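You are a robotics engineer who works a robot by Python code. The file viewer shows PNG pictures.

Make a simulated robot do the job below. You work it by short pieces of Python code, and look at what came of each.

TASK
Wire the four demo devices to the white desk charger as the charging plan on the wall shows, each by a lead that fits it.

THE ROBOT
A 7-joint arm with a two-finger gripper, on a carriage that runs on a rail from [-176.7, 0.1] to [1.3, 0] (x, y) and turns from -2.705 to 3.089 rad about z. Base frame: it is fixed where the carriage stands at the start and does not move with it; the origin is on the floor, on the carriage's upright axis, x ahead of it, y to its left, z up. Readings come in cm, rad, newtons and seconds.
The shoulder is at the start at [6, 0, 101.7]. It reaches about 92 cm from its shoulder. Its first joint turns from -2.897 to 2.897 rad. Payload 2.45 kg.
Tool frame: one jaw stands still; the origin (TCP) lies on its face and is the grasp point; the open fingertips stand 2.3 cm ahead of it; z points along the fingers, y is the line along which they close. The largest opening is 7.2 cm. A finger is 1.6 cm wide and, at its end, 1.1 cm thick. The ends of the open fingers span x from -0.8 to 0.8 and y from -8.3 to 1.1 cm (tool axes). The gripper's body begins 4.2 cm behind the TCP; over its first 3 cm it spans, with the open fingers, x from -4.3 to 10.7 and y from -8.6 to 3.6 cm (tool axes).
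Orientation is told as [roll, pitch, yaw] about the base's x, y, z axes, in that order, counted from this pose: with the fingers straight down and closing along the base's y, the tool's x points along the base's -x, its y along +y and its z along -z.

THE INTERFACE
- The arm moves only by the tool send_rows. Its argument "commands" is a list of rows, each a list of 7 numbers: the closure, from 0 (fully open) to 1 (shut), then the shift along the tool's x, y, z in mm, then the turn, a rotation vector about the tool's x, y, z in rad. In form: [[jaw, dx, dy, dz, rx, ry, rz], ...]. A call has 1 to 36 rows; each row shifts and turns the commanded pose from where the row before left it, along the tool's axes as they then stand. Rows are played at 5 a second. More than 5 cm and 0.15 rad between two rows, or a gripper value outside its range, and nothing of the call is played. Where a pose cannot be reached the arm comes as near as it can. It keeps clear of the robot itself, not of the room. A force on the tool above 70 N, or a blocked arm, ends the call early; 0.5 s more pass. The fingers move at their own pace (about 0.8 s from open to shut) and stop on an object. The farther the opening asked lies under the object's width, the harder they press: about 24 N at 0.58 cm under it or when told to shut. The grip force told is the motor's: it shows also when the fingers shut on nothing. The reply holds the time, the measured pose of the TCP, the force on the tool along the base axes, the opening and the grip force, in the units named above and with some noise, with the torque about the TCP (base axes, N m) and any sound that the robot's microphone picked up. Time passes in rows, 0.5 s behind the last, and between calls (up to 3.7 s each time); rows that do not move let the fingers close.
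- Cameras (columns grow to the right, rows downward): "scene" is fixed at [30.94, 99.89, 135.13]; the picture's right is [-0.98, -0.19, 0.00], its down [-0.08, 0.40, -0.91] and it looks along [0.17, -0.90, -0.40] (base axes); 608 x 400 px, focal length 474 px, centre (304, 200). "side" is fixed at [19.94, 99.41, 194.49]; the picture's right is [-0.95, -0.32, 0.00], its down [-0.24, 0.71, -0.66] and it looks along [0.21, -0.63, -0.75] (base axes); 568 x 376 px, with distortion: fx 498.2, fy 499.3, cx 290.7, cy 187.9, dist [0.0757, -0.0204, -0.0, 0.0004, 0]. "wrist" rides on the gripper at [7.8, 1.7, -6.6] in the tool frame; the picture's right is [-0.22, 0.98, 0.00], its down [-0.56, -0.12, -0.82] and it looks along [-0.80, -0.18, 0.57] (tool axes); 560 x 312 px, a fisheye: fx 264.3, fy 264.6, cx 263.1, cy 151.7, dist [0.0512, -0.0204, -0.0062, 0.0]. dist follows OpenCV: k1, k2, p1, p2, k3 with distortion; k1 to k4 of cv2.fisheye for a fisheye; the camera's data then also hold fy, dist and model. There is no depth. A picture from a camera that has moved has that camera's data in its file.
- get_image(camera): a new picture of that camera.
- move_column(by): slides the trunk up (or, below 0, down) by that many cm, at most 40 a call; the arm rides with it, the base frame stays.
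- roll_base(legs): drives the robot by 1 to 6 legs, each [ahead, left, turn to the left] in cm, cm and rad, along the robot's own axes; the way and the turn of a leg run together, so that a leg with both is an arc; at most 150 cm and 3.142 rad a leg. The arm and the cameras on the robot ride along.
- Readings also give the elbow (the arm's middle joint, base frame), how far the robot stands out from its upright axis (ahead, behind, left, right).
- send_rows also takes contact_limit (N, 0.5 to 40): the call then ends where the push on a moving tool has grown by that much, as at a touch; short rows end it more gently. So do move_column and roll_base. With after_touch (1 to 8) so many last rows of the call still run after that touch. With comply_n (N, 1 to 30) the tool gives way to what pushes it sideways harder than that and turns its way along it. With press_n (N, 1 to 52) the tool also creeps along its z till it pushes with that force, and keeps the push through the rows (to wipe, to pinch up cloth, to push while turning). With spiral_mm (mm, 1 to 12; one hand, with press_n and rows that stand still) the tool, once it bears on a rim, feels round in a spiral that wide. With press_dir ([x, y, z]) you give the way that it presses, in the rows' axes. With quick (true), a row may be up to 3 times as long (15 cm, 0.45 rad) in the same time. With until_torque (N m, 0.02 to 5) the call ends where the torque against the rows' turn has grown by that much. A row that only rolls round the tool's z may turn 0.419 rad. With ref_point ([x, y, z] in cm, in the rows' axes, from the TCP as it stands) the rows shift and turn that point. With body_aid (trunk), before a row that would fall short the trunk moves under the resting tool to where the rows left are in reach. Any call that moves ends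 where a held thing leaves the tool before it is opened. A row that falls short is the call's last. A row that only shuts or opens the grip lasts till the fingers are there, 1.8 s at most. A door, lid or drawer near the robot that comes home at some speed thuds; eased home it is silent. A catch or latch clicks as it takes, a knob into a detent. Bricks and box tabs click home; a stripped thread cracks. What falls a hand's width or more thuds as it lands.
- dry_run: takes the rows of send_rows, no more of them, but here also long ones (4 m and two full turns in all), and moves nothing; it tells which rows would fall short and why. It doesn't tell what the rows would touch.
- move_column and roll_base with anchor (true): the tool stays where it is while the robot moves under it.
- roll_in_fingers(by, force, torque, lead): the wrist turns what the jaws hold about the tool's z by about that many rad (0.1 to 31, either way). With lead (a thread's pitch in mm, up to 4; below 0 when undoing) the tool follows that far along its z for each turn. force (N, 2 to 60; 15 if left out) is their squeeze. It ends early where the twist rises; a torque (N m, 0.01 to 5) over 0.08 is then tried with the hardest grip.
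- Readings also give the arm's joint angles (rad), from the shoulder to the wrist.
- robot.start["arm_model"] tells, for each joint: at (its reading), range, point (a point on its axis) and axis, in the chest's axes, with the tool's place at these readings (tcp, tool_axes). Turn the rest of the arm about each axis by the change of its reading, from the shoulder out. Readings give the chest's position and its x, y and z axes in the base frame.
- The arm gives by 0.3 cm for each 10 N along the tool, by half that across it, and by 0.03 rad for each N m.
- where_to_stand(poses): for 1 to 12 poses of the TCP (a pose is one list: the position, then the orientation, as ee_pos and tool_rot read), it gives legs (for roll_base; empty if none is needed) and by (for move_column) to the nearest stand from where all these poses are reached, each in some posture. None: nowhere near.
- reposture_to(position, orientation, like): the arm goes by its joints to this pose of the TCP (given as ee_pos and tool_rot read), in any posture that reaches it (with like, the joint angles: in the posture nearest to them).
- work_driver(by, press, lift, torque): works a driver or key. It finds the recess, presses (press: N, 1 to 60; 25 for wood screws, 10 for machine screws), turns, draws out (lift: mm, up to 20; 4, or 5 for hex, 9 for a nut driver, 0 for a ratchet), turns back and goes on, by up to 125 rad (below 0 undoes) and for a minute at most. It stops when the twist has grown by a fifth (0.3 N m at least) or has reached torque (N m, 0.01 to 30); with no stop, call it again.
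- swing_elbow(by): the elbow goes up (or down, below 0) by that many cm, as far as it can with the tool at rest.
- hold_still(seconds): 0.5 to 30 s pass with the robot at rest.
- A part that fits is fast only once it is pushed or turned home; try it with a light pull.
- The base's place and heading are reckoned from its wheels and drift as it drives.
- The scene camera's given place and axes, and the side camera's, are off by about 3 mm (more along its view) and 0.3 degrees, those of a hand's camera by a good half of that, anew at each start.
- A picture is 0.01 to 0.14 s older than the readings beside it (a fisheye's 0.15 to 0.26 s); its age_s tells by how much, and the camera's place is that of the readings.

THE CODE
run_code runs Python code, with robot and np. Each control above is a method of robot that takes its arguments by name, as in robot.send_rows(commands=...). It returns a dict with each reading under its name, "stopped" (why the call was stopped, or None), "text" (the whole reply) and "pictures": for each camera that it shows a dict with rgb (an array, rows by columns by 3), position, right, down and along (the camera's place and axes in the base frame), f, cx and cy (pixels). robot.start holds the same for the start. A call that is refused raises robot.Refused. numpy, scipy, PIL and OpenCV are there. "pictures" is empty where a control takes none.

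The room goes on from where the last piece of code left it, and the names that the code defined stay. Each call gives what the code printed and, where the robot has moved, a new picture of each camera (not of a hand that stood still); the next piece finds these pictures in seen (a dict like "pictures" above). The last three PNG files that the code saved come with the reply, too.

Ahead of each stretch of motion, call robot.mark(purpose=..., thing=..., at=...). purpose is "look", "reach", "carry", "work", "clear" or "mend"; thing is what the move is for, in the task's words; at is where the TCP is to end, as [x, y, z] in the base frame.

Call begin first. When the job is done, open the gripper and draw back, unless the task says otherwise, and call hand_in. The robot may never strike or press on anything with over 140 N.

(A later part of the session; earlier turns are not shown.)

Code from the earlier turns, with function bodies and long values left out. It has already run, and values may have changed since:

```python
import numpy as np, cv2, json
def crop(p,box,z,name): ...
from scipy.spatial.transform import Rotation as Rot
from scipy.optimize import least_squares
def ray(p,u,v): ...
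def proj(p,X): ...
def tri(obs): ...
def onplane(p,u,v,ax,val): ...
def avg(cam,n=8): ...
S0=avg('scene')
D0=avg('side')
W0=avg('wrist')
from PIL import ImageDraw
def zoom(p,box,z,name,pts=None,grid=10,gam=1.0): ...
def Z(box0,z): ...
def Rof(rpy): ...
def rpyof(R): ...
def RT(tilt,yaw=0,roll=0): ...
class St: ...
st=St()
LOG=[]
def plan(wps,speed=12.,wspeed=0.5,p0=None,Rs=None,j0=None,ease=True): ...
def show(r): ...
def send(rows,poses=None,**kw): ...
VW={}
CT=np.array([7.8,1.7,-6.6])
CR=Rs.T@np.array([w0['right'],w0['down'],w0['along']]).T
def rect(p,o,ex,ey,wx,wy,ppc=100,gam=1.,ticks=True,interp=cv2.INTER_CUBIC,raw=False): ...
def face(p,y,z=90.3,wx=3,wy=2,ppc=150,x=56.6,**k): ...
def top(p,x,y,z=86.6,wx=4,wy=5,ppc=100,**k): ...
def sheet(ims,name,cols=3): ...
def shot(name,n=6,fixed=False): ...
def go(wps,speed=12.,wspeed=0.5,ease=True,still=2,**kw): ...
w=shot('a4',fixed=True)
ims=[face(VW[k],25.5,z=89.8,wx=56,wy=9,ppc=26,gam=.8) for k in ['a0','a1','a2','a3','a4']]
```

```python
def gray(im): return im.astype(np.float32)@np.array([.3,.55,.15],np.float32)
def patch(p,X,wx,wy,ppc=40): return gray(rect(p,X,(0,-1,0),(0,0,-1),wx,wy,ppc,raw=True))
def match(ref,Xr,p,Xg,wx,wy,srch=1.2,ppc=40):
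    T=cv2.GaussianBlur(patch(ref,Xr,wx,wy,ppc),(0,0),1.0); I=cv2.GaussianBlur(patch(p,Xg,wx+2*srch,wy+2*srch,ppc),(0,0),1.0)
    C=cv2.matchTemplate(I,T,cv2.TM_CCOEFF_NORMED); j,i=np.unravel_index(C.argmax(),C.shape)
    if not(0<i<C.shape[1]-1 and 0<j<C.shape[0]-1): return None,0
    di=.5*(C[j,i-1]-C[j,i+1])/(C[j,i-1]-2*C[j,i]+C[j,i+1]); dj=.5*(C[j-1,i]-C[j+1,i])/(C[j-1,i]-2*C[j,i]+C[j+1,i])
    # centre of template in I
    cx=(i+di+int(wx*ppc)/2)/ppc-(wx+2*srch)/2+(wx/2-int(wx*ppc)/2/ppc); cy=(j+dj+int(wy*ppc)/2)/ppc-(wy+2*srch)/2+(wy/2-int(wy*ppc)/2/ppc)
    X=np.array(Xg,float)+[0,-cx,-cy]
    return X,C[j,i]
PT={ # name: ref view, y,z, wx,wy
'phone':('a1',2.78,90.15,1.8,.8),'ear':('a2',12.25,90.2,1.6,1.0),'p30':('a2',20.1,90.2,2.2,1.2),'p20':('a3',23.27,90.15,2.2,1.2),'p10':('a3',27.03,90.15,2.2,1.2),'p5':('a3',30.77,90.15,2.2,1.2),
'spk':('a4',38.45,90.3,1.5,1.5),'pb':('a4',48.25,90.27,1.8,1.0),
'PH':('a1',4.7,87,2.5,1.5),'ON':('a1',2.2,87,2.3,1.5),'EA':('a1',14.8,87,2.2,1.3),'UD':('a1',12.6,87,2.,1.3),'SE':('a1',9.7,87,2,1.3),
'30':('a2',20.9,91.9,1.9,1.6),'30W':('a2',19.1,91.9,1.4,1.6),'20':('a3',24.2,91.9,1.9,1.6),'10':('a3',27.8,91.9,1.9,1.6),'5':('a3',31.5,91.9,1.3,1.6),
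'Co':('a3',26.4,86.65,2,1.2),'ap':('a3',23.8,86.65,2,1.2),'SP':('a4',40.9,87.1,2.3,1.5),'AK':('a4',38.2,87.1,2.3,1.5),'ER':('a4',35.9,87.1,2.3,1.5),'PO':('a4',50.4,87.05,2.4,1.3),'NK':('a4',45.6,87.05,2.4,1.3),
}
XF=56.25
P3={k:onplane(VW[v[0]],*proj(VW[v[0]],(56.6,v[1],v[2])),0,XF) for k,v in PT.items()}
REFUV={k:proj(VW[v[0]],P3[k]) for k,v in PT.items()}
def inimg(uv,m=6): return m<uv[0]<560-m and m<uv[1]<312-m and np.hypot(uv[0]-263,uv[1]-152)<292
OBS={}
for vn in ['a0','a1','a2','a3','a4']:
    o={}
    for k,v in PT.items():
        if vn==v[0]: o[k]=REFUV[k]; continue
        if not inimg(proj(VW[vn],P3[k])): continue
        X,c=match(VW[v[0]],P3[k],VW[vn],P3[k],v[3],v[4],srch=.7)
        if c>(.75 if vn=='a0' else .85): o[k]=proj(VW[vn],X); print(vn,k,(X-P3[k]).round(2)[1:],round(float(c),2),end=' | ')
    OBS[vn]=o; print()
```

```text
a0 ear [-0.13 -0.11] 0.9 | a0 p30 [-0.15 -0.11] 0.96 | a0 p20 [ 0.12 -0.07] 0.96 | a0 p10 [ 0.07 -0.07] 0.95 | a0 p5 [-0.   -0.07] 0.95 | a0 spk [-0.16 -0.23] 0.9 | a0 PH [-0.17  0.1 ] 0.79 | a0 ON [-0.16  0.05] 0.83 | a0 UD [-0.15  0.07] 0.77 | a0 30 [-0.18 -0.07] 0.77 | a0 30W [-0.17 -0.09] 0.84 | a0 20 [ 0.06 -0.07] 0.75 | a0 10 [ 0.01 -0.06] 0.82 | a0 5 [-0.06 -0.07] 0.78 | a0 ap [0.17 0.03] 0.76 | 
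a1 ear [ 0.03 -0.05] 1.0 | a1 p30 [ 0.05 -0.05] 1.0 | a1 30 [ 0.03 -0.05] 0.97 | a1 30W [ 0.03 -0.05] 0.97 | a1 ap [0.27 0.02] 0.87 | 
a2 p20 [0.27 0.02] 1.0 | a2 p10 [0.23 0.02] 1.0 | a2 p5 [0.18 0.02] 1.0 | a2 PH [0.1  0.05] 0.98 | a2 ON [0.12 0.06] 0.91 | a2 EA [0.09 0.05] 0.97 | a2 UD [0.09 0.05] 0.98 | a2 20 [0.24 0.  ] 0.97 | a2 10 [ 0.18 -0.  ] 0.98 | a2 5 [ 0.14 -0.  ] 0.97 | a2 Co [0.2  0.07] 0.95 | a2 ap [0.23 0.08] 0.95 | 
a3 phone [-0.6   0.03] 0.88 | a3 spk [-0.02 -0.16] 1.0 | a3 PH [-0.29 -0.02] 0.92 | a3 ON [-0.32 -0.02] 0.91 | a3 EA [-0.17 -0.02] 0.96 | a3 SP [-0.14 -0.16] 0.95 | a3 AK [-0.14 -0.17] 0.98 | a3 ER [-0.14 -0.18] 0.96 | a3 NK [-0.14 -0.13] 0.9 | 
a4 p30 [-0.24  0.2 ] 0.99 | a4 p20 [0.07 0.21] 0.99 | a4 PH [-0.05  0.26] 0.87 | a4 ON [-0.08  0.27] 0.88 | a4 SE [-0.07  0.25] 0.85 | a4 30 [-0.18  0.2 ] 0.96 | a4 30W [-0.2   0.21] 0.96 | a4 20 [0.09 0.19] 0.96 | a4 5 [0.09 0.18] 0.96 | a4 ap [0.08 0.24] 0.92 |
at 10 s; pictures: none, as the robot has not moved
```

```python
def adj(p,d):
    q=dict(p); Rd=Rot.from_rotvec(d[3:6]).as_matrix()
    q['position']=p['position']+d[:3]
    for k in('right','down','along'): q[k]=Rd@p[k]
    return q
def orth(p):
    U,_,Vt=np.linalg.svd(np.array([p['right'],p['down'],p['along']]).T); R=U@Vt
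    p['right'],p['down'],p['along']=R.T
for k in VW: orth(VW[k])
orth(S0);orth(D0)
U,_,Vt=np.linalg.svd(CR); CR=U@Vt
def BA(views,sp=0.15,sr=0.004,plane=0.02):
    names=list(PT); nv=len(views)
    def un(x): return x[:6*nv].reshape(nv,6),x[6*nv:6*nv+3*len(names)].reshape(-1,3),x[-3:]
    def f(x):
        d,X,pl=un(x); R=[]
        for i,vn in enumerate(views):
            q=adj(VW[vn],d[i]); ks=list(OBS[vn]); sg=.35 if vn=='a0' else .15
            R.append(((proj(q,X[[names.index(k) for k in ks]])-np.array([OBS[vn][k] for k in ks]))/sg).ravel())
            R.append(d[i,:3]/sp); R.append(d[i,3:]/sr)
        R.append((X[:,0]-pl[0]-pl[1]*(X[:,1]-25)-pl[2]*(X[:,2]-90))/plane); R.append([pl[2]/0.005])
        return np.concatenate(R)
    x0=np.r_[np.zeros(6*nv),np.array([P3[k] for k in names]).ravel(),XF,0,0]
    r=least_squares(f,x0,loss='soft_l1'); d,X,pl=un(r.x)
    print('rms',np.sqrt(np.mean(r.fun**2)),'plane',pl)
    return {v:adj(VW[v],d[i]) for i,v in enumerate(views)},dict(zip(names,X)),d
views=['a0','a1','a2','a3','a4']
VA,XA,d=BA(views,plane=0.04)
for i,v in enumerate(views):
    p=VA[v]; Rc=np.array([p['right'],p['down'],p['along']]).T; Rt=Rc@CR.T; tp=p['position']-Rt@CT
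    print(v,d[i,:3].round(2),np.degrees(d[i,3:]).round(2),'vs ee',(tp-p['ee']).round(2),'vs cmd',(tp-p['cmd'][0]).round(2) if 'cmd' in p else '')
for k in XA: print(k,XA[k].round(2))
```

```text
rms 0.5261029905027126 plane [ 5.61140875e+01 -1.15610304e-03 -1.50308651e-02]
a0 [-0.03  0.05  0.02] [0.09 0.03 0.08] vs ee [ 0.04 -0.1   0.1 ] vs cmd 
a1 [-0.02 -0.01  0.08] [-0.    0.09  0.03] vs ee [0.14 0.01 0.19] vs cmd [ 0.   -0.17  0.04]
a2 [-0.11 -0.1   0.03] [ 0.   -0.01  0.03] vs ee [ 0.09 -0.24  0.04] vs cmd [-0.01 -0.21  0.15]
a3 [ 0.06  0.1  -0.02] [ 0.01 -0.02  0.11] vs ee [ 0.17 -0.01 -0.05] vs cmd [ 0.07 -0.08  0.16]
a4 [ 0.11 -0.04 -0.15] [ 0.1   0.16 -0.09] vs ee [ 0.23 -0.1  -0.27] vs cmd [ 0.06  0.04 -0.09]
phone [56.    2.72 90.48]
ear [56.05 12.13 90.44]
p30 [56.06 19.77 90.43]
p20 [56.06 23.38 90.4 ]
p10 [56.08 27.02 90.39]
p5 [56.09 30.64 90.38]
spk [56.03 38.2  90.37]
pb [56.08 47.71 90.34]
PH [56.21  4.62 87.29]
ON [56.21  2.18 87.29]
EA [56.23 14.52 87.27]
UD [56.21 12.35 87.29]
SE [56.19  9.5  87.3 ]
30 [56.09 20.57 92.07]
30W [56.09 18.81 92.07]
20 [56.1  24.28 92.07]
10 [56.11 27.77 92.06]
5 [56.11 31.35 92.06]
Co [56.13 26.42 86.98]
ap [56.1  23.89 87.01]
SP [56.16 40.62 87.2 ]
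AK [56.17 37.99 87.18]
ER [56.18 35.75 87.17]
PO [56.13 49.85 87.19]
NK [56.13 45.19 87.18]
at 10 s; pictures: none, as the robot has not moved
```

```python
def F_(v,k,**kw): return face(VA[v],XA[k][1],z=XA[k][2],x=XA[k][0],wx=2,wy=1.2,ppc=230,**kw)
sheet([F_('a1','phone',gam=.6),F_('a2','ear',gam=.7),F_('a4','pb',gam=.7),F_('a2','phone',gam=.6),F_('a1','ear',gam=.7),F_('a4','spk',gam=.7),F_('a3','p20',gam=.5),F_('a3','p10',gam=.5),F_('a2','p30',gam=.5)],'a.png')
sheet([top(VA['a2'],51.8,11,z=86.6,wx=2.4,wy=3.6,ppc=190),top(VA['a1'],51.8,11,z=86.6,wx=2.4,wy=3.6,ppc=190),top(VA['a4'],48.6,31.8,z=86.6,wx=2.4,wy=3.6,ppc=190)],'b.png')
```

```text
at 10 s; pictures: a.png, b.png
```

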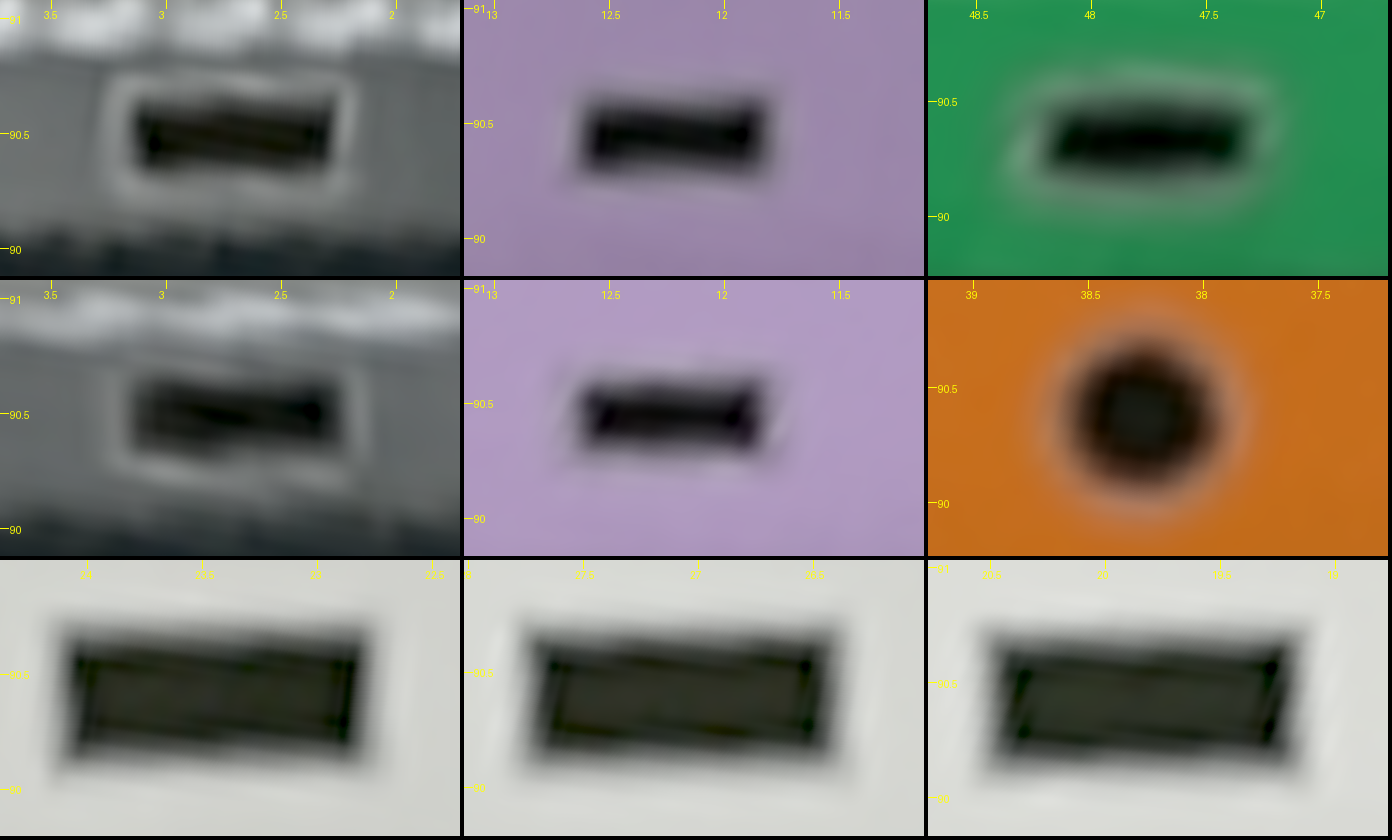

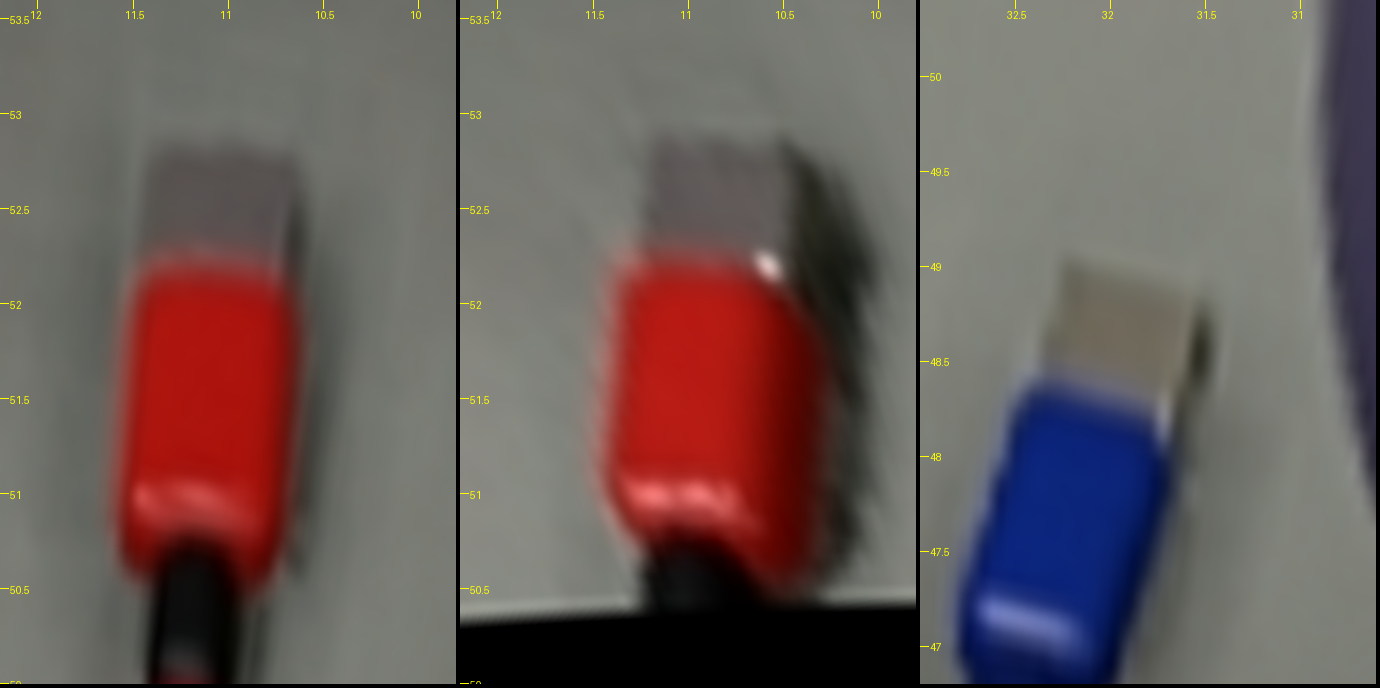

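```python
ims=[zoom(VW['a0'],(100,100,140,140),11,None,gam=.7,grid=5),zoom(VW['a1'],(148,90,188,130),11,None,gam=.7,grid=5),zoom(VW['a0'],(250,64,290,104),11,None,gam=.7,grid=5),
zoom(VW['a0'],(70,190,110,230),11,None,gam=.5,grid=5),zoom(VW['a1'],(120,186,160,226),11,None,gam=.5,grid=5),zoom(VW['a0'],(246,180,286,220),11,None,gam=.5,grid=5)]
sheet(ims,'a.png')
```

```text
at 10 s; pictures: a.png
```

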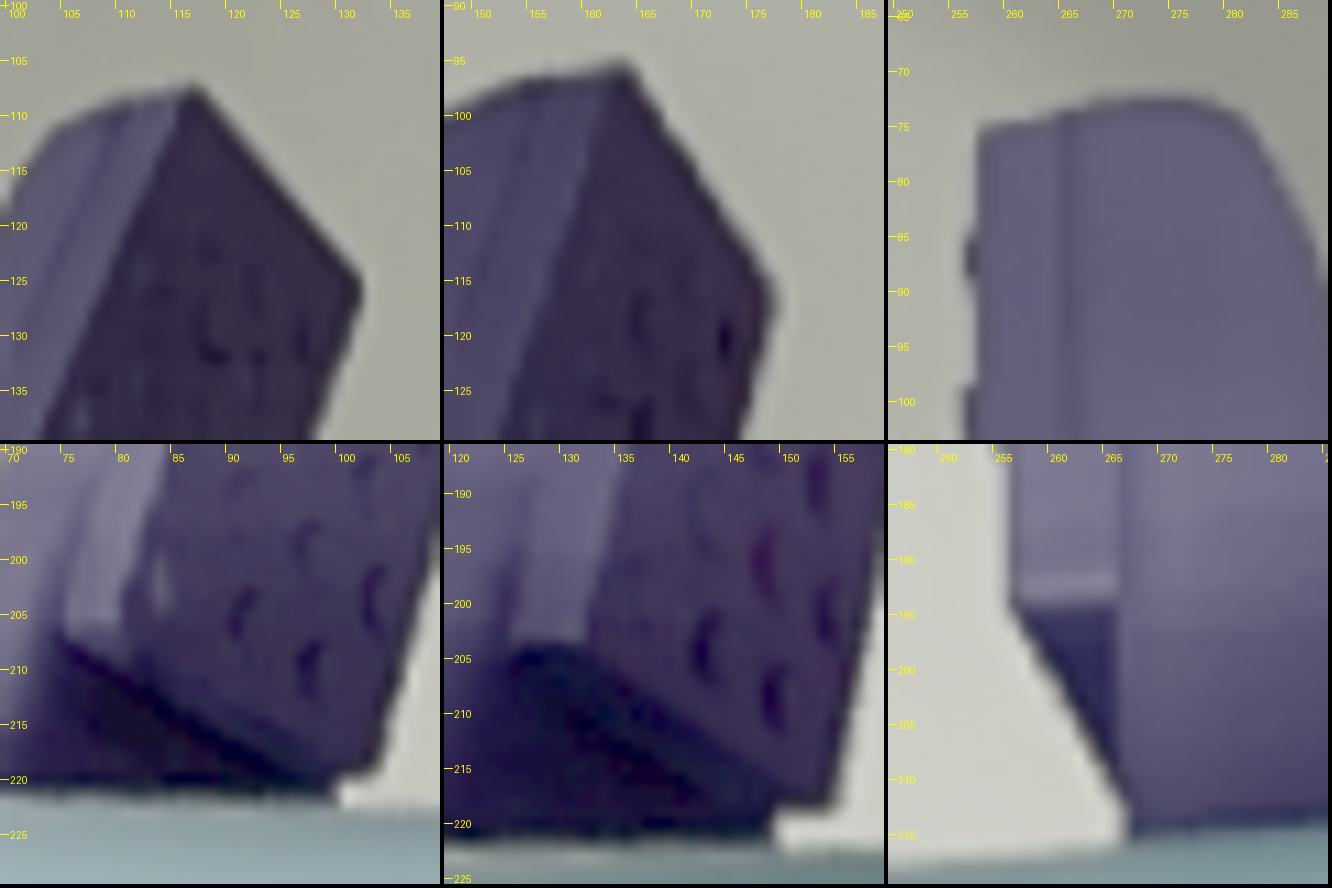

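```python
def toolcam(ct,cr):
    p={k:W0[k] for k in('f','fy','cx','cy','dist','model')}; p['position']=ct; p['right'],p['down'],p['along']=cr.T; return p
def fcal(x):
    p=toolcam(CT+x[:3],Rot.from_rotvec(x[3:6]).as_matrix()@CR); hw,zt,dl=x[6:9]; R=[]
    for w_,pts in[(7.19,[(117.2,107.0),(132.8,125.3),(80.3,207),(104,219.3)]),(4.32,[(164,95.0),(177.7,115.3),(132.3,203.5),(155,218.5)])]:
        y=-w_-dl; R.append((proj(p,[(hw,y,2.3),(-hw,y,2.3),(hw,y,zt),(-hw,y,zt)])-pts).ravel()/.4)
    R.append((proj(p,[(hw,dl,2.3),(hw,dl,zt)])-[(257.7,75.0),(256.6,194.3)]).ravel()/.3)
    R+= [x[:3]/.17,x[3:6]/.003,[(hw-.8)/.04,dl/.05]]
    return np.concatenate(R)
r_=least_squares(fcal,np.r_[np.zeros(6),.8,-2,0]); print(r_.x.round(3),r_.fun.round(1)); print(np.sqrt(np.diag(np.linalg.inv(r_.jac.T@r_.jac))).round(3))
CT2=CT+r_.x[:3]; CR2=Rot.from_rotvec(r_.x[3:6]).as_matrix()@CR; TC=toolcam(CT2,CR2)
def tcp_of(p):
    Rt=np.array([p['right'],p['down'],p['along']]).T@CR2.T; return p['position']-Rt@CT2,Rt
for v in views: 
    tp,Rt=tcp_of(VA[v]); print(v,tp.round(2),np.degrees(rpyof(Rt)).round(2),(tp-VA[v]['ee']).round(2))
# lying plugs and table
sheet([top(VA[v],52.3,16.7,z=86.9,wx=3.4,wy=5,ppc=100) for v in['a1','a2','a3']]+[face(VA[v],y,z=86.5,x=56.15,wx=3.4,wy=2,ppc=100,gam=.6) for v,y in[('a2',15.5),('a3',33.5),('a4',42.5)]],'a.png')
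```

```text
[-2.270e-01  1.080e-01  9.300e-02 -3.000e-03 -3.000e-03 -0.000e+00
  7.380e-01 -3.128e+00  8.700e-02] [ 0.4  0.2 -0.1 -0.5  0.7 -2.5 -0.8  1.4 -0.2 -0.2  0.2  0.6  0.7  0.6
 -0.4  1.3  0.5  0.  -0.6 -0.5 -1.3  0.6  0.5 -1.  -1.1 -0.1 -1.5  1.7]
[0.048 0.027 0.058 0.002 0.002 0.002 0.009 0.033 0.015]
a0 [ 38.66  -9.44 113.96] [-0.14  0.27  0.07] [-0.21 -0.22  0.17]
a1 [49.74 -0.3  93.55] [ -0.03 -14.74  -0.06] [-0.12 -0.12  0.2 ]
a2 [49.23  9.16 93.16] [-1.000e-02 -1.486e+01 -3.000e-02] [-0.17 -0.37  0.05]
a3 [48.31 20.79 93.16] [ -0.03 -14.85   0.03] [-0.09 -0.14 -0.05]
a4 [43.8  29.92 92.94] [-0.1  -7.83 -0.11] [-0.03 -0.22 -0.24]
at 10 s; pictures: a.png
```

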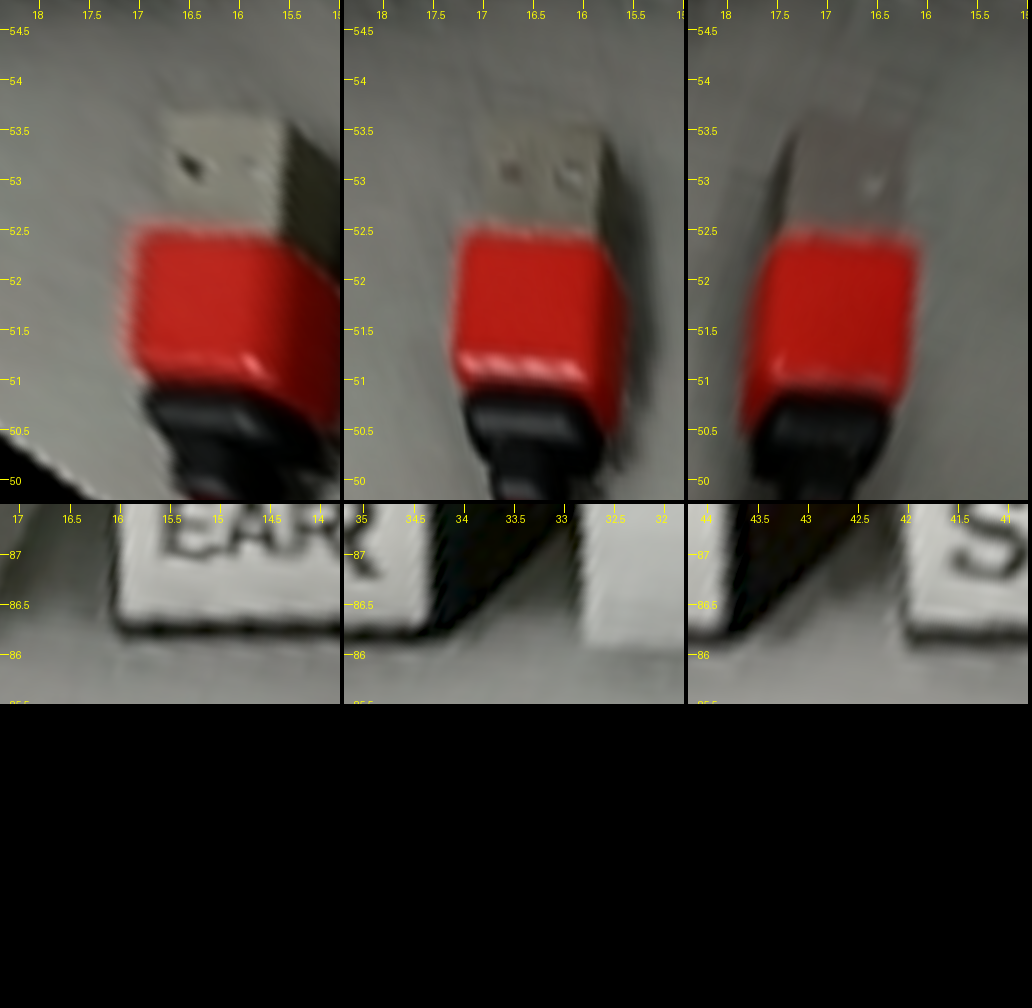

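```python
def camat(p,tp,Rt):
    q=dict(p); q['position']=tp+Rt@CT2; q['right'],q['down'],q['along']=(Rt@CR2).T; return q
def prior(p):
    Rt=p['cR']; tp=(p['ee']+p['cp']+p['cmd'][0])/3
    return camat(p,tp,Rt)
RAW={k:dict(v) for k,v in VW.items()}
p=RAW['a0']; p['cR']=np.array([p['right'],p['down'],p['along']]).T@CR.T; p['cp']=p['position']-p['cR']@CT; p['cmd']=(p['ee'],p['eR'])
for k in views: VW[k]=prior(RAW[k])
VA,XA,d=BA(views,plane=0.04)
for v in views: 
    tp,Rt=tcp_of(VA[v]); print(v,tp.round(2),np.degrees(rpyof(Rt)).round(2),'ee',(tp-VA[v]['ee']).round(2),'cmd',(tp-VA[v]['cmd'][0]).round(2),'cam',(tp-RAW[v]['cp']).round(2))
for k in list(XA)[:8]: print(k,XA[k].round(2))
def box(x0,x1,hy,hz): return np.array([(x,y,z) for x in(x0,x1) for y in(-hy,hy) for z in(-hz,hz)])
EDG=[(0,1),(2,3),(4,5),(6,7),(0,2),(1,3),(4,6),(5,7),(0,4),(1,5),(2,6),(3,7)]
# plug frame: origin at the body's front face centre, x toward the tip
DIM={'A':dict(L=1.2,hw=.6,ht=.225,BL=1.6,bw=.75,bt=.36),'C':dict(L=.7,hw=.415,ht=.125,BL=1.5,bw=.48,bt=.28),'M':dict(L=.6,hw=.345,ht=.095,BL=1.6,bw=.5,bt=.3),'B':dict(L=.95,hw=.275,ht=.275,BL=1.8,bw=.47,bt=.47)}
def PR(yaw=0,pitch=0,roll=0): return Rot.from_euler('xyz',[roll,pitch,yaw],degrees=True).as_matrix()
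def wire(p,o,R,dm,z=10,half=(36,36),gam=.8,ctr=None,extra=None,show_=True):
    c=proj(p,o if ctr is None else ctr); bx=(int(c[0]-half[0]),int(c[1]-half[1]),int(c[0]+half[0]),int(c[1]+half[1]))
    im=zoom(p,bx,z,None,gam=gam); d=ImageDraw.Draw(im)
    if show_:
      for B,col in[(box(0,dm['L'],dm['hw'],dm['ht']),(0,255,255)),(box(-dm['BL'],0,dm['bw'],dm['bt']),(0,255,0))]:
        uv=(proj(p,np.array(o)+B@R.T)-bx[:2]+.5)*z
        for a,b in EDG:
            if a%2==1 and b%2==1 or (a%2!=b%2): d.line([*uv[a],*uv[b]],fill=col)
    if extra is not None:
        for loop in extra:
            uv=(proj(p,np.array(loop))-bx[:2]+.5)*z; d.line([tuple(a) for a in uv],fill=(255,0,255))
    return im
o=np.array([52.85,16.85,86.37]);R=PR(-3)
sheet([wire(VA[v],o,R,DIM['A'],z=8,half=(30,34)) for v in['a1','a2','a3']],'a.png')
```

```text
rms 0.538061974784939 plane [ 5.62777143e+01 -2.01785967e-03 -1.83515493e-02]
a0 [ 38.83  -9.24 113.81] [-0.02  0.12  0.1 ] ee [-0.04 -0.02  0.02] cmd [-0.04 -0.02  0.02] cam [-0.11  0.15 -0.06]
a1 [ 4.995e+01 -7.000e-02  9.348e+01] [  0.13 -14.93  -0.05] ee [0.09 0.11 0.13] cmd [-0.05 -0.07 -0.02] cam [-0.08  0.08  0.  ]
a2 [49.43  9.37 93.11] [  0.14 -15.06  -0.03] ee [ 0.03 -0.16  0.  ] cmd [-0.07 -0.13  0.11] cam [-0.16 -0.01 -0.  ]
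a3 [48.51 20.96 93.14] [  0.12 -15.04   0.03] ee [ 0.11  0.03 -0.07] cmd [ 0.01 -0.04  0.14] cam [ 0.01  0.17 -0.03]
a4 [44.02 30.06 92.93] [ 0.05 -8.01 -0.09] ee [ 0.19 -0.08 -0.25] cmd [ 0.02  0.06 -0.07] cam [ 0.05 -0.02 -0.14]
phone [56.18  2.96 90.46]
ear [56.23 12.35 90.44]
p30 [56.22 19.97 90.46]
p20 [56.23 23.57 90.43]
p10 [56.24 27.19 90.43]
p5 [56.25 30.81 90.43]
spk [56.18 38.34 90.44]
pb [56.22 47.82 90.44]
at 10 s; pictures: a.png
```

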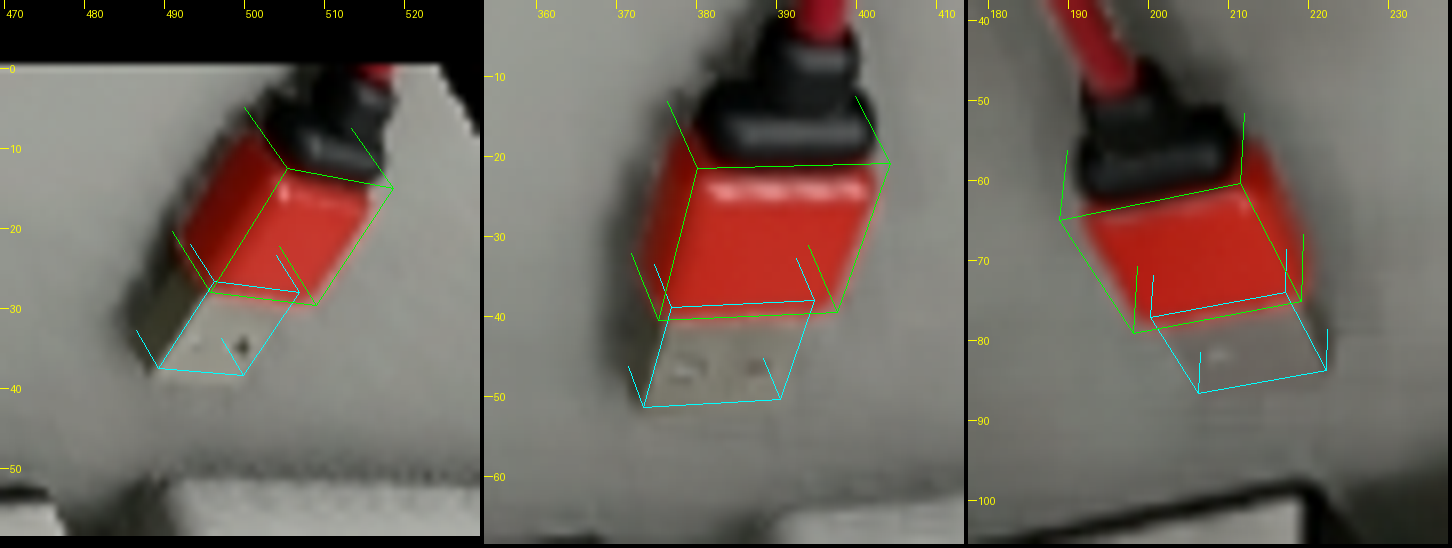

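```python
TAB=86.0
def jaw(w): return float(np.clip(1-w/7.2,0,1))
def grasp_pose(o,yaw,dm,tilt=12,front=0.3,gap=0.15,clear=0.06,tab=None):
    tab=TAB if tab is None else tab
    R=RT(tilt,yaw); t=np.radians(tilt)
    tip=np.array(o)+PR(yaw)@np.array([-(front+0.8*np.cos(t)),dm['bw']+gap,0]); tip[2]=tab+clear+0.8*np.sin(t)
    return tip-R[:,2]*2.3,R
def localize(name,verbose=True,thr=.88,skip=()):
    q=prior(VW[name]) if name not in VA else VA[name]
    for it in range(2):
        ob=[];Xs=[];ks=[]
        for k,v in PT.items():
            if k in skip: continue
            c4=XA[k]+np.array([(0,a*v[3]/2,b*v[4]/2) for a in(-1,1) for b in(-1,1)])
            if not all(inimg(u,2) for u in proj(q,c4)): continue
            X,c=match(VA[v[0]],XA[k],q,XA[k],v[3],v[4],srch=.5 if it==0 else .2)
            if c>thr: ob.append(proj(q,X));Xs.append(XA[k]);ks.append(k)
        if len(ks)<1: print('no patches'); break
        ob=np.array(ob);Xs=np.array(Xs); q0=prior(VW[name])
        f=lambda d:np.r_[((proj(adj(q0,d),Xs)-ob)/.35).ravel(),d[:3]/.1,d[3:]/.002]
        r=least_squares(f,np.zeros(6),loss='soft_l1'); q=adj(q0,r.x)
    VA[name]=q; tp,Rt=tcp_of(q)
    if verbose and len(ks): 
        print('loc',name,ks,'rms px',round(float(np.sqrt(np.mean((r.fun[:-6]*.35)**2))),2),'sd',np.sqrt(np.diag(np.linalg.inv(r.jac.T@r.jac)))[:3].round(3))
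        print('   tcp',tp.round(2),np.degrees(rpyof(Rt)).round(2),'-cmd',(tp-q['cmd'][0]).round(2),'-ee',(tp-q['ee']).round(2))
    return q
def pads(p,w):
    tp,Rt=tcp_of(p)
    return [[tp+Rt@np.array(a) for a in[(.8,y,0),(.8,y,2.3),(-.8,y,2.3),(-.8,y,0)]] for y in(0,-w)]
oRA=np.array([52.85,16.83,86.37]); yRA=-3
g,Rg=grasp_pose(oRA,yRA,DIM['A']); print(g)
robot.mark(purpose='reach',thing='USB-A plug of the red lead',at=list(g))
r=go([(g+[-2,4,3.6],RT(11,-2),jaw(2.6)),(g+[-0.25,0,1.3],Rg,jaw(2.3))],speed=12)
shot('b1'); q=localize('b1')
sheet([wire(q,oRA,PR(yRA),DIM['A'],z=10,half=(50,45),extra=pads(q,q['w']))],'a.png')
```

```text
[51.3385263  17.81044809 88.47606883]
t 12.6 pos [51.09, 17.62, 89.88] rot [  0.23 -11.92  -2.92] F [0.8, 0.2, -0.5] T [0.01, -0.01, 0.02] w 2.34 g 0.0 stop None 
b1 cam-> [51.  17.5 89.9] [  0.22 -11.77  -2.85] diff [-0.09 -0.12  0.02] cmd [51.09 17.81 89.78]
loc b1 ['phone', 'p30', 'p20', 'p10', 'p5', 'PH', 'ON', 'EA', '30', '20', '10', '5', 'Co', 'ap', 'ER'] rms px 0.12 sd [0.017 0.024 0.026]
   tcp [51.11 17.58 89.85] [  0.18 -11.77  -2.75] -cmd [ 0.02 -0.23  0.07] -ee [ 0.02 -0.04 -0.03]
at 13 s; pictures: scene, wrist, side, a.png
```

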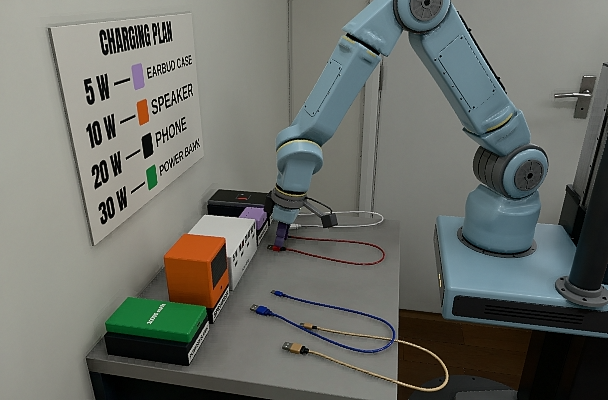

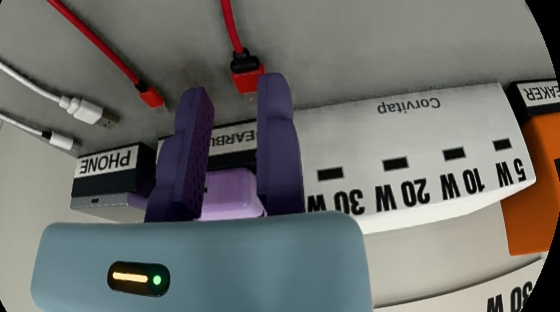

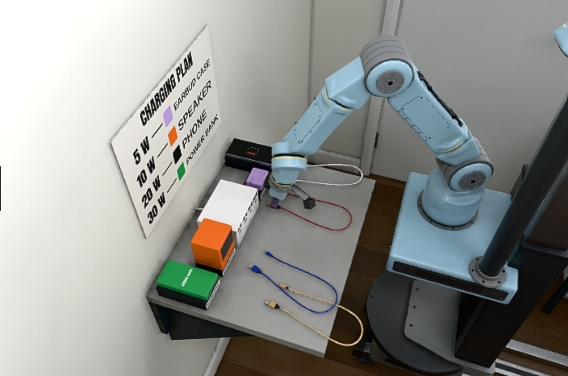

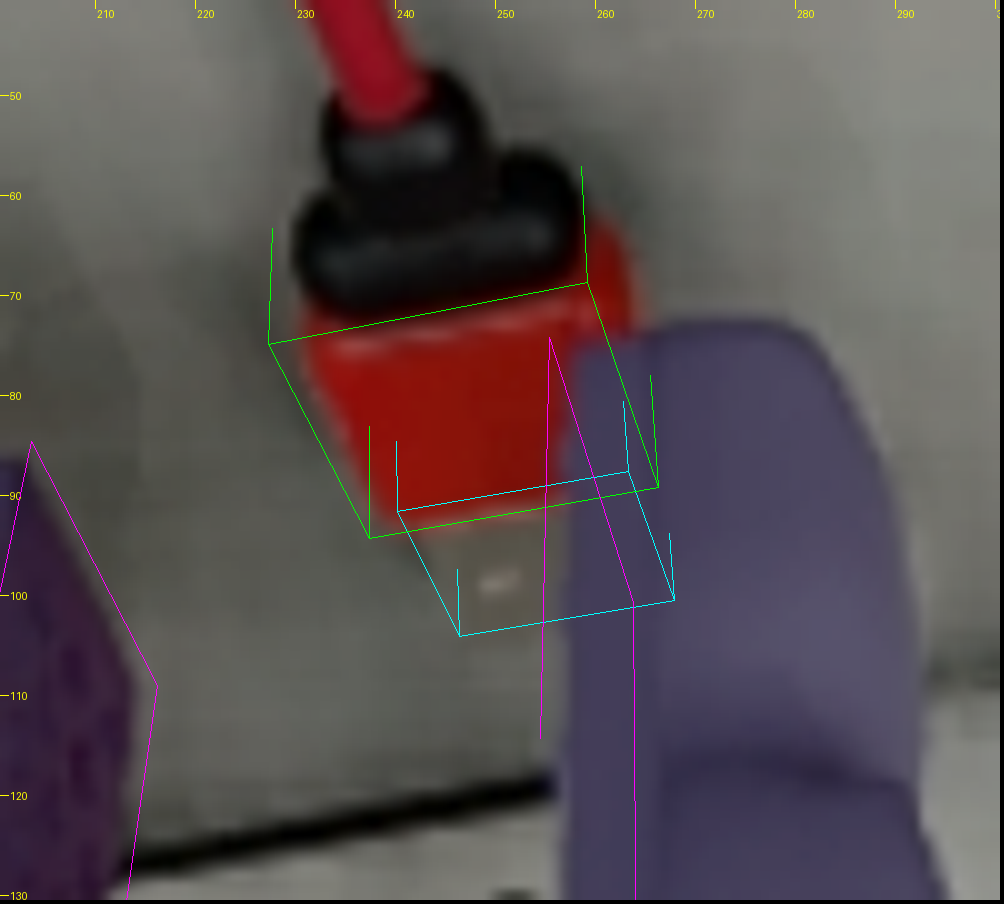

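```python
def off(name): return tcp_of(VA[name])[0]-VW[name]['cmd'][0]
oRA=np.array([52.85,16.9,86.37])
g,Rg=grasp_pose(oRA,yRA,DIM['A'],gap=0.12)
r=go([(g-off('b1'),Rg)],speed=2.0,contact_limit=4)
shot('b2'); q=localize('b2'); print('want',g)
sheet([wire(q,oRA,PR(yRA),DIM['A'],z=10,half=(50,45),extra=pads(q,q['w']))],'a.png')
```

```text
t 14.0 pos [51.2, 17.8, 89.22] rot [  0.23 -11.8   -2.92] F [-0.3, 0.3, 0.8] T [0.02, -0.01, 0.03] w 2.34 g 0.1 stop stopped in row 4: the force on the tool changed by as much as was asked; the commanded pose now lies on the row's line, as far along as the tool got 
b2 cam-> [51.29 17.81 89.17] [  0.17 -11.79  -2.78] diff [ 0.09  0.01 -0.05] cmd [51.2  17.8  89.22]
loc b2 ['phone', 'p30', 'p20', 'p10', 'p5', 'PH', 'ON', 'EA', '20', '10', '5', 'Co', 'ap', 'ER'] rms px 0.12 sd [0.017 0.023 0.027]
   tcp [51.18 17.82 89.15] [  0.17 -11.76  -2.76] -cmd [-0.02  0.02 -0.07] -ee [-0.02  0.02 -0.07]
want [51.33695622 17.85048921 88.47606883]
at 14 s; pictures: scene, wrist, side, a.png
```

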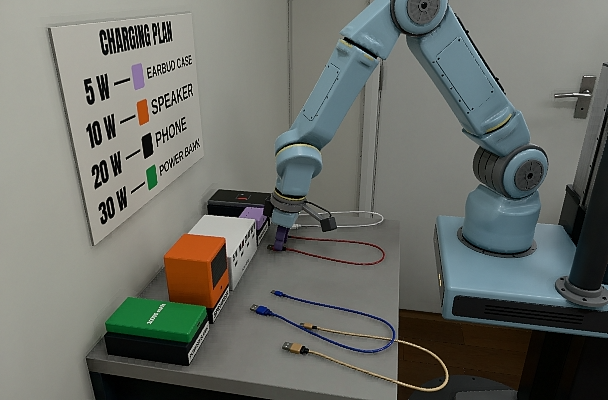

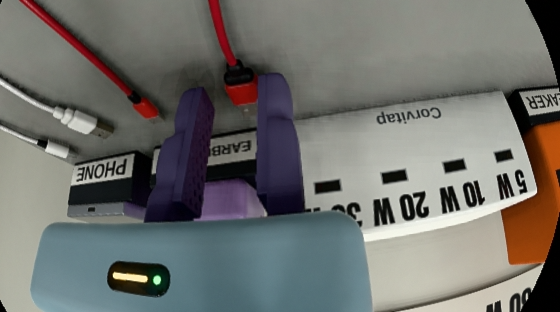

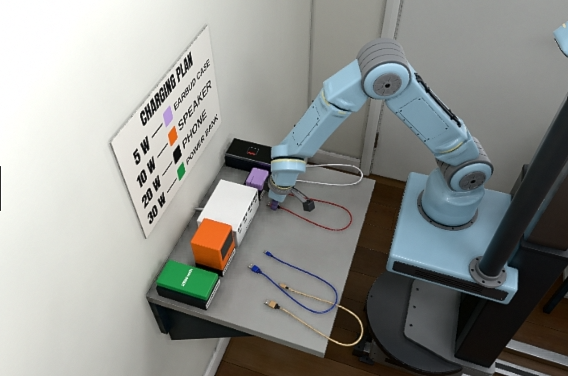

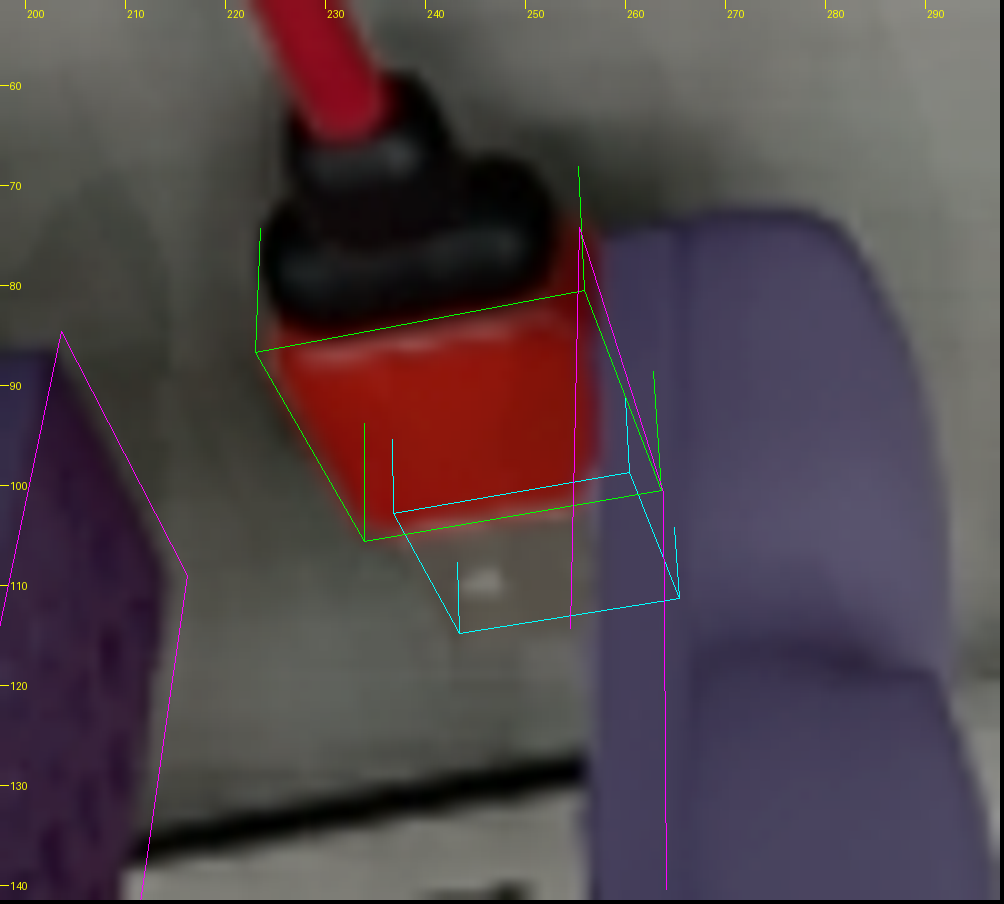

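```python
import re
def send(rows,poses=None,**kw):
    p0=st.p.copy()
    r=robot.send_rows(commands=rows,**kw); st.last=r; LOG.append(r); ee=np.array(r['ee_pos'],float)
    if poses is None or kw.get('press_n') or kw.get('comply_n'):
        st.p=ee; st.jaw=rows[-1][0]
        if poses is not None: st.R=poses[-1][1]
    elif r['stopped']:
        m=re.search(r'row (\d+)',r['stopped']); i=int(m.group(1))-1 if m else len(poses)-1
        Pp=np.array([p0]+[a[0] for a in poses[:i+1]]); best=None
        for j in range(len(Pp)-1):
            dd=Pp[j+1]-Pp[j]; t=np.clip((ee-Pp[j])@dd/(dd@dd+1e-12),0,1); c=Pp[j]+t*dd
            if best is None or np.linalg.norm(c-ee)<best[0]: best=(np.linalg.norm(c-ee),c,j)
        st.p=best[1]; st.R=poses[best[2]][1]; st.jaw=rows[i][0]
    else: st.p,st.R,st.jaw=poses[-1]
    show(r); 
    for ln in r['text'].split('\n'):
        if any(k in ln for k in('mean force','sound','heard','micro','spiral','press','went')) and not ln.startswith('stopped'): print('  >',ln)
    return r
a_=VW['b1']['cmd'][0]; b_=g-off('b1'); dd=b_-a_; st.p=a_+dd*((np.array(r['ee_pos'])-a_)@dd)/(dd@dd); st.R=Rg
o_=tcp_of(VA['b2'])[0]-st.p; print(st.p,o_)
g,Rg=grasp_pose(oRA,yRA,DIM['A'],gap=0.2)
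r=go([(st.p+[0.03,0.12,-0.05],Rg),(g-o_,Rg)],speed=1.5,contact_limit=4)
shot('b3'); q=localize('b3'); print('want',g)
sheet([wire(q,oRA,PR(yRA),DIM['A'],z=10,half=(50,45),extra=pads(q,q['w']))],'a.png')
```

```text
[51.17776375 17.91536406 89.23883582] [ 0.0029906  -0.09903811 -0.08576076]
t 15.3 pos [51.22, 17.98, 88.58] rot [  0.23 -11.92  -2.92] F [-1.0, 0.4, 0.7] T [0.01, 0.01, -0.02] w 2.34 g 0.1 stop None 
  > mean force: [0.61, 0.06, 0.54]
b3 cam-> [51.44 17.96 88.55] [  0.16 -11.85  -2.84] diff [ 0.22 -0.02 -0.03] cmd [51.34 18.03 88.56]
loc b3 ['p30', 'p20', 'p10', 'p5', 'PH', 'ON', 'EA', '20', '10', '5', 'Co', 'ap', 'ER'] rms px 0.15 sd [0.017 0.026 0.027]
   tcp [51.32 17.97 88.51] [  0.17 -11.84  -2.74] -cmd [-0.02 -0.06 -0.05] -ee [ 0.1  -0.01 -0.07]
want [51.34114309 17.93037957 88.47606883]
at 15 s; pictures: scene, wrist, side, a.png
```

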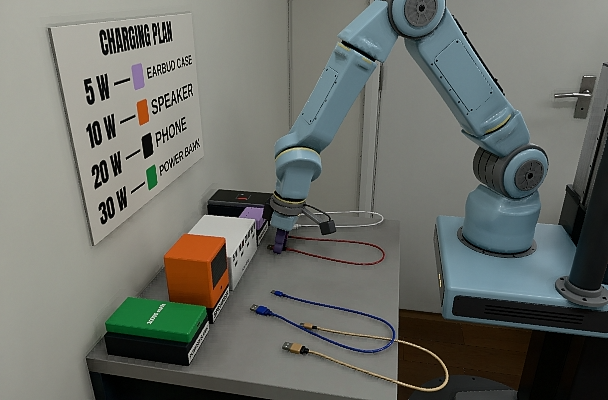

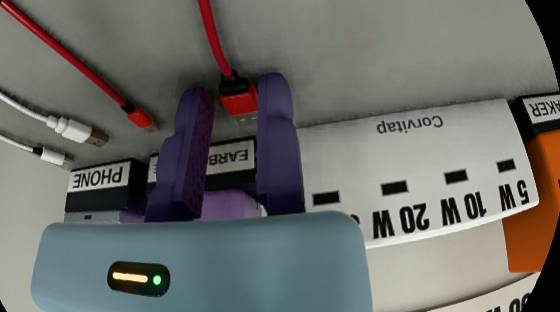

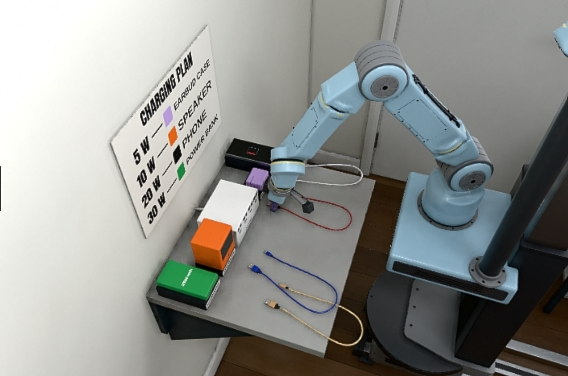

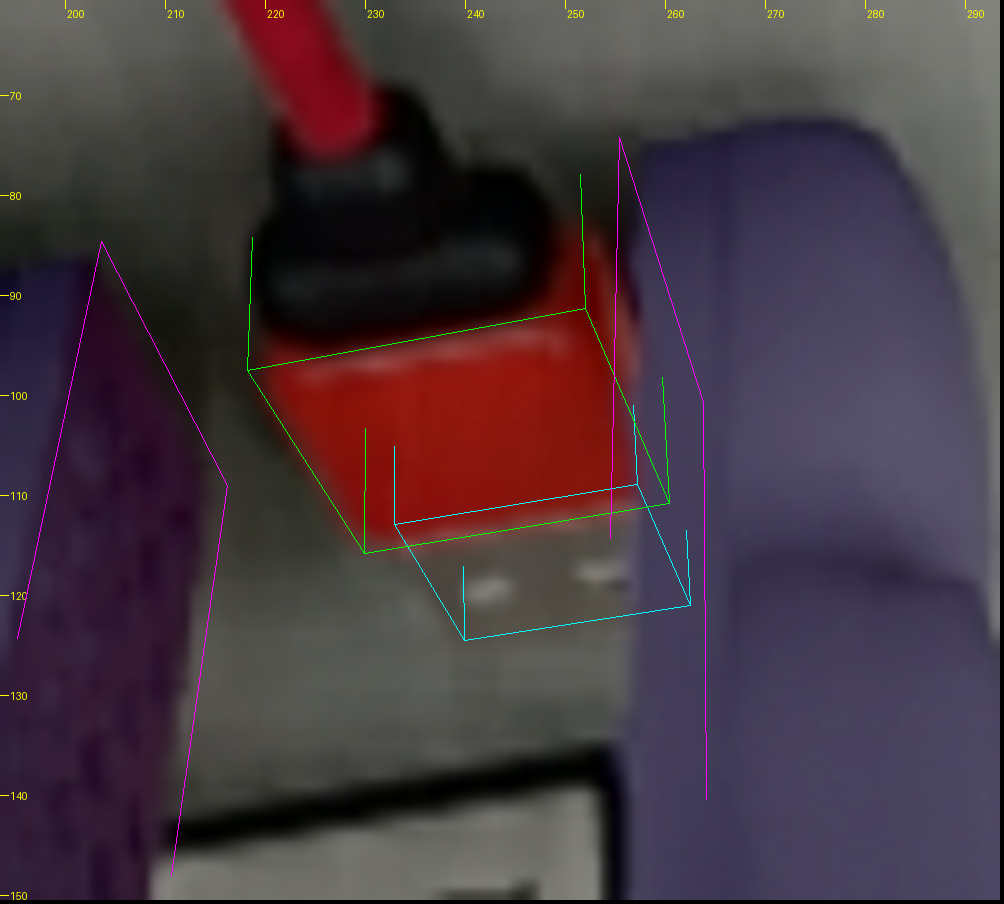

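```python
def grip(js,still=2):
    rows=[[float(j),0,0,0,0,0,0] for j in js]+[[float(js[-1]),0,0,0,0,0,0]]*still
    return send(rows,[(st.p,st.R,r_[0]) for r_ in rows])
r=grip([jaw(1.6),1.0],still=1)
shot('b4'); q=localize('b4')
tp,Rt=tcp_of(q)
oH=Rt.T@(oRA-tp); oH[1]=-r['gripper_width']/2; RH=Rt.T@PR(np.degrees(rpyof(Rt))[2]); print(oH)
def held(name,oH,RH,dm,z=14,half=(34,38),**k):
    p=dict(TC); p['rgb']=VW[name]['rgb']; return wire(p,oH,RH,dm,z=z,half=half,**k)
sheet([held('b4',oH,RH,DIM['A'])],'a.png')
```

```text
t 16.5 pos [51.22, 17.99, 88.57] rot [  0.23 -11.92  -2.92] F [0.1, -0.2, 1.0] T [-0.01, -0.02, -0.02] w 1.46 g 23.9 stop None 
  > mean force: [0.0, -0.22, -0.02]
b4 cam-> [51.44 17.96 88.54] [  0.15 -11.85  -2.83] diff [ 0.22 -0.03 -0.03] cmd [51.34 18.03 88.56]
loc b4 ['p30', 'p20', 'p10', 'p5', 'PH', 'ON', 'SE', '20', '10', '5', 'Co', 'ap', 'ER'] rms px 0.16 sd [0.018 0.027 0.027]
   tcp [51.3  17.96 88.51] [  0.16 -11.83  -2.74] -cmd [-0.04 -0.07 -0.05] -ee [ 0.08 -0.03 -0.06]
[-1.12401884 -0.73        2.42223732]
at 17 s; pictures: scene, wrist, side, a.png
```

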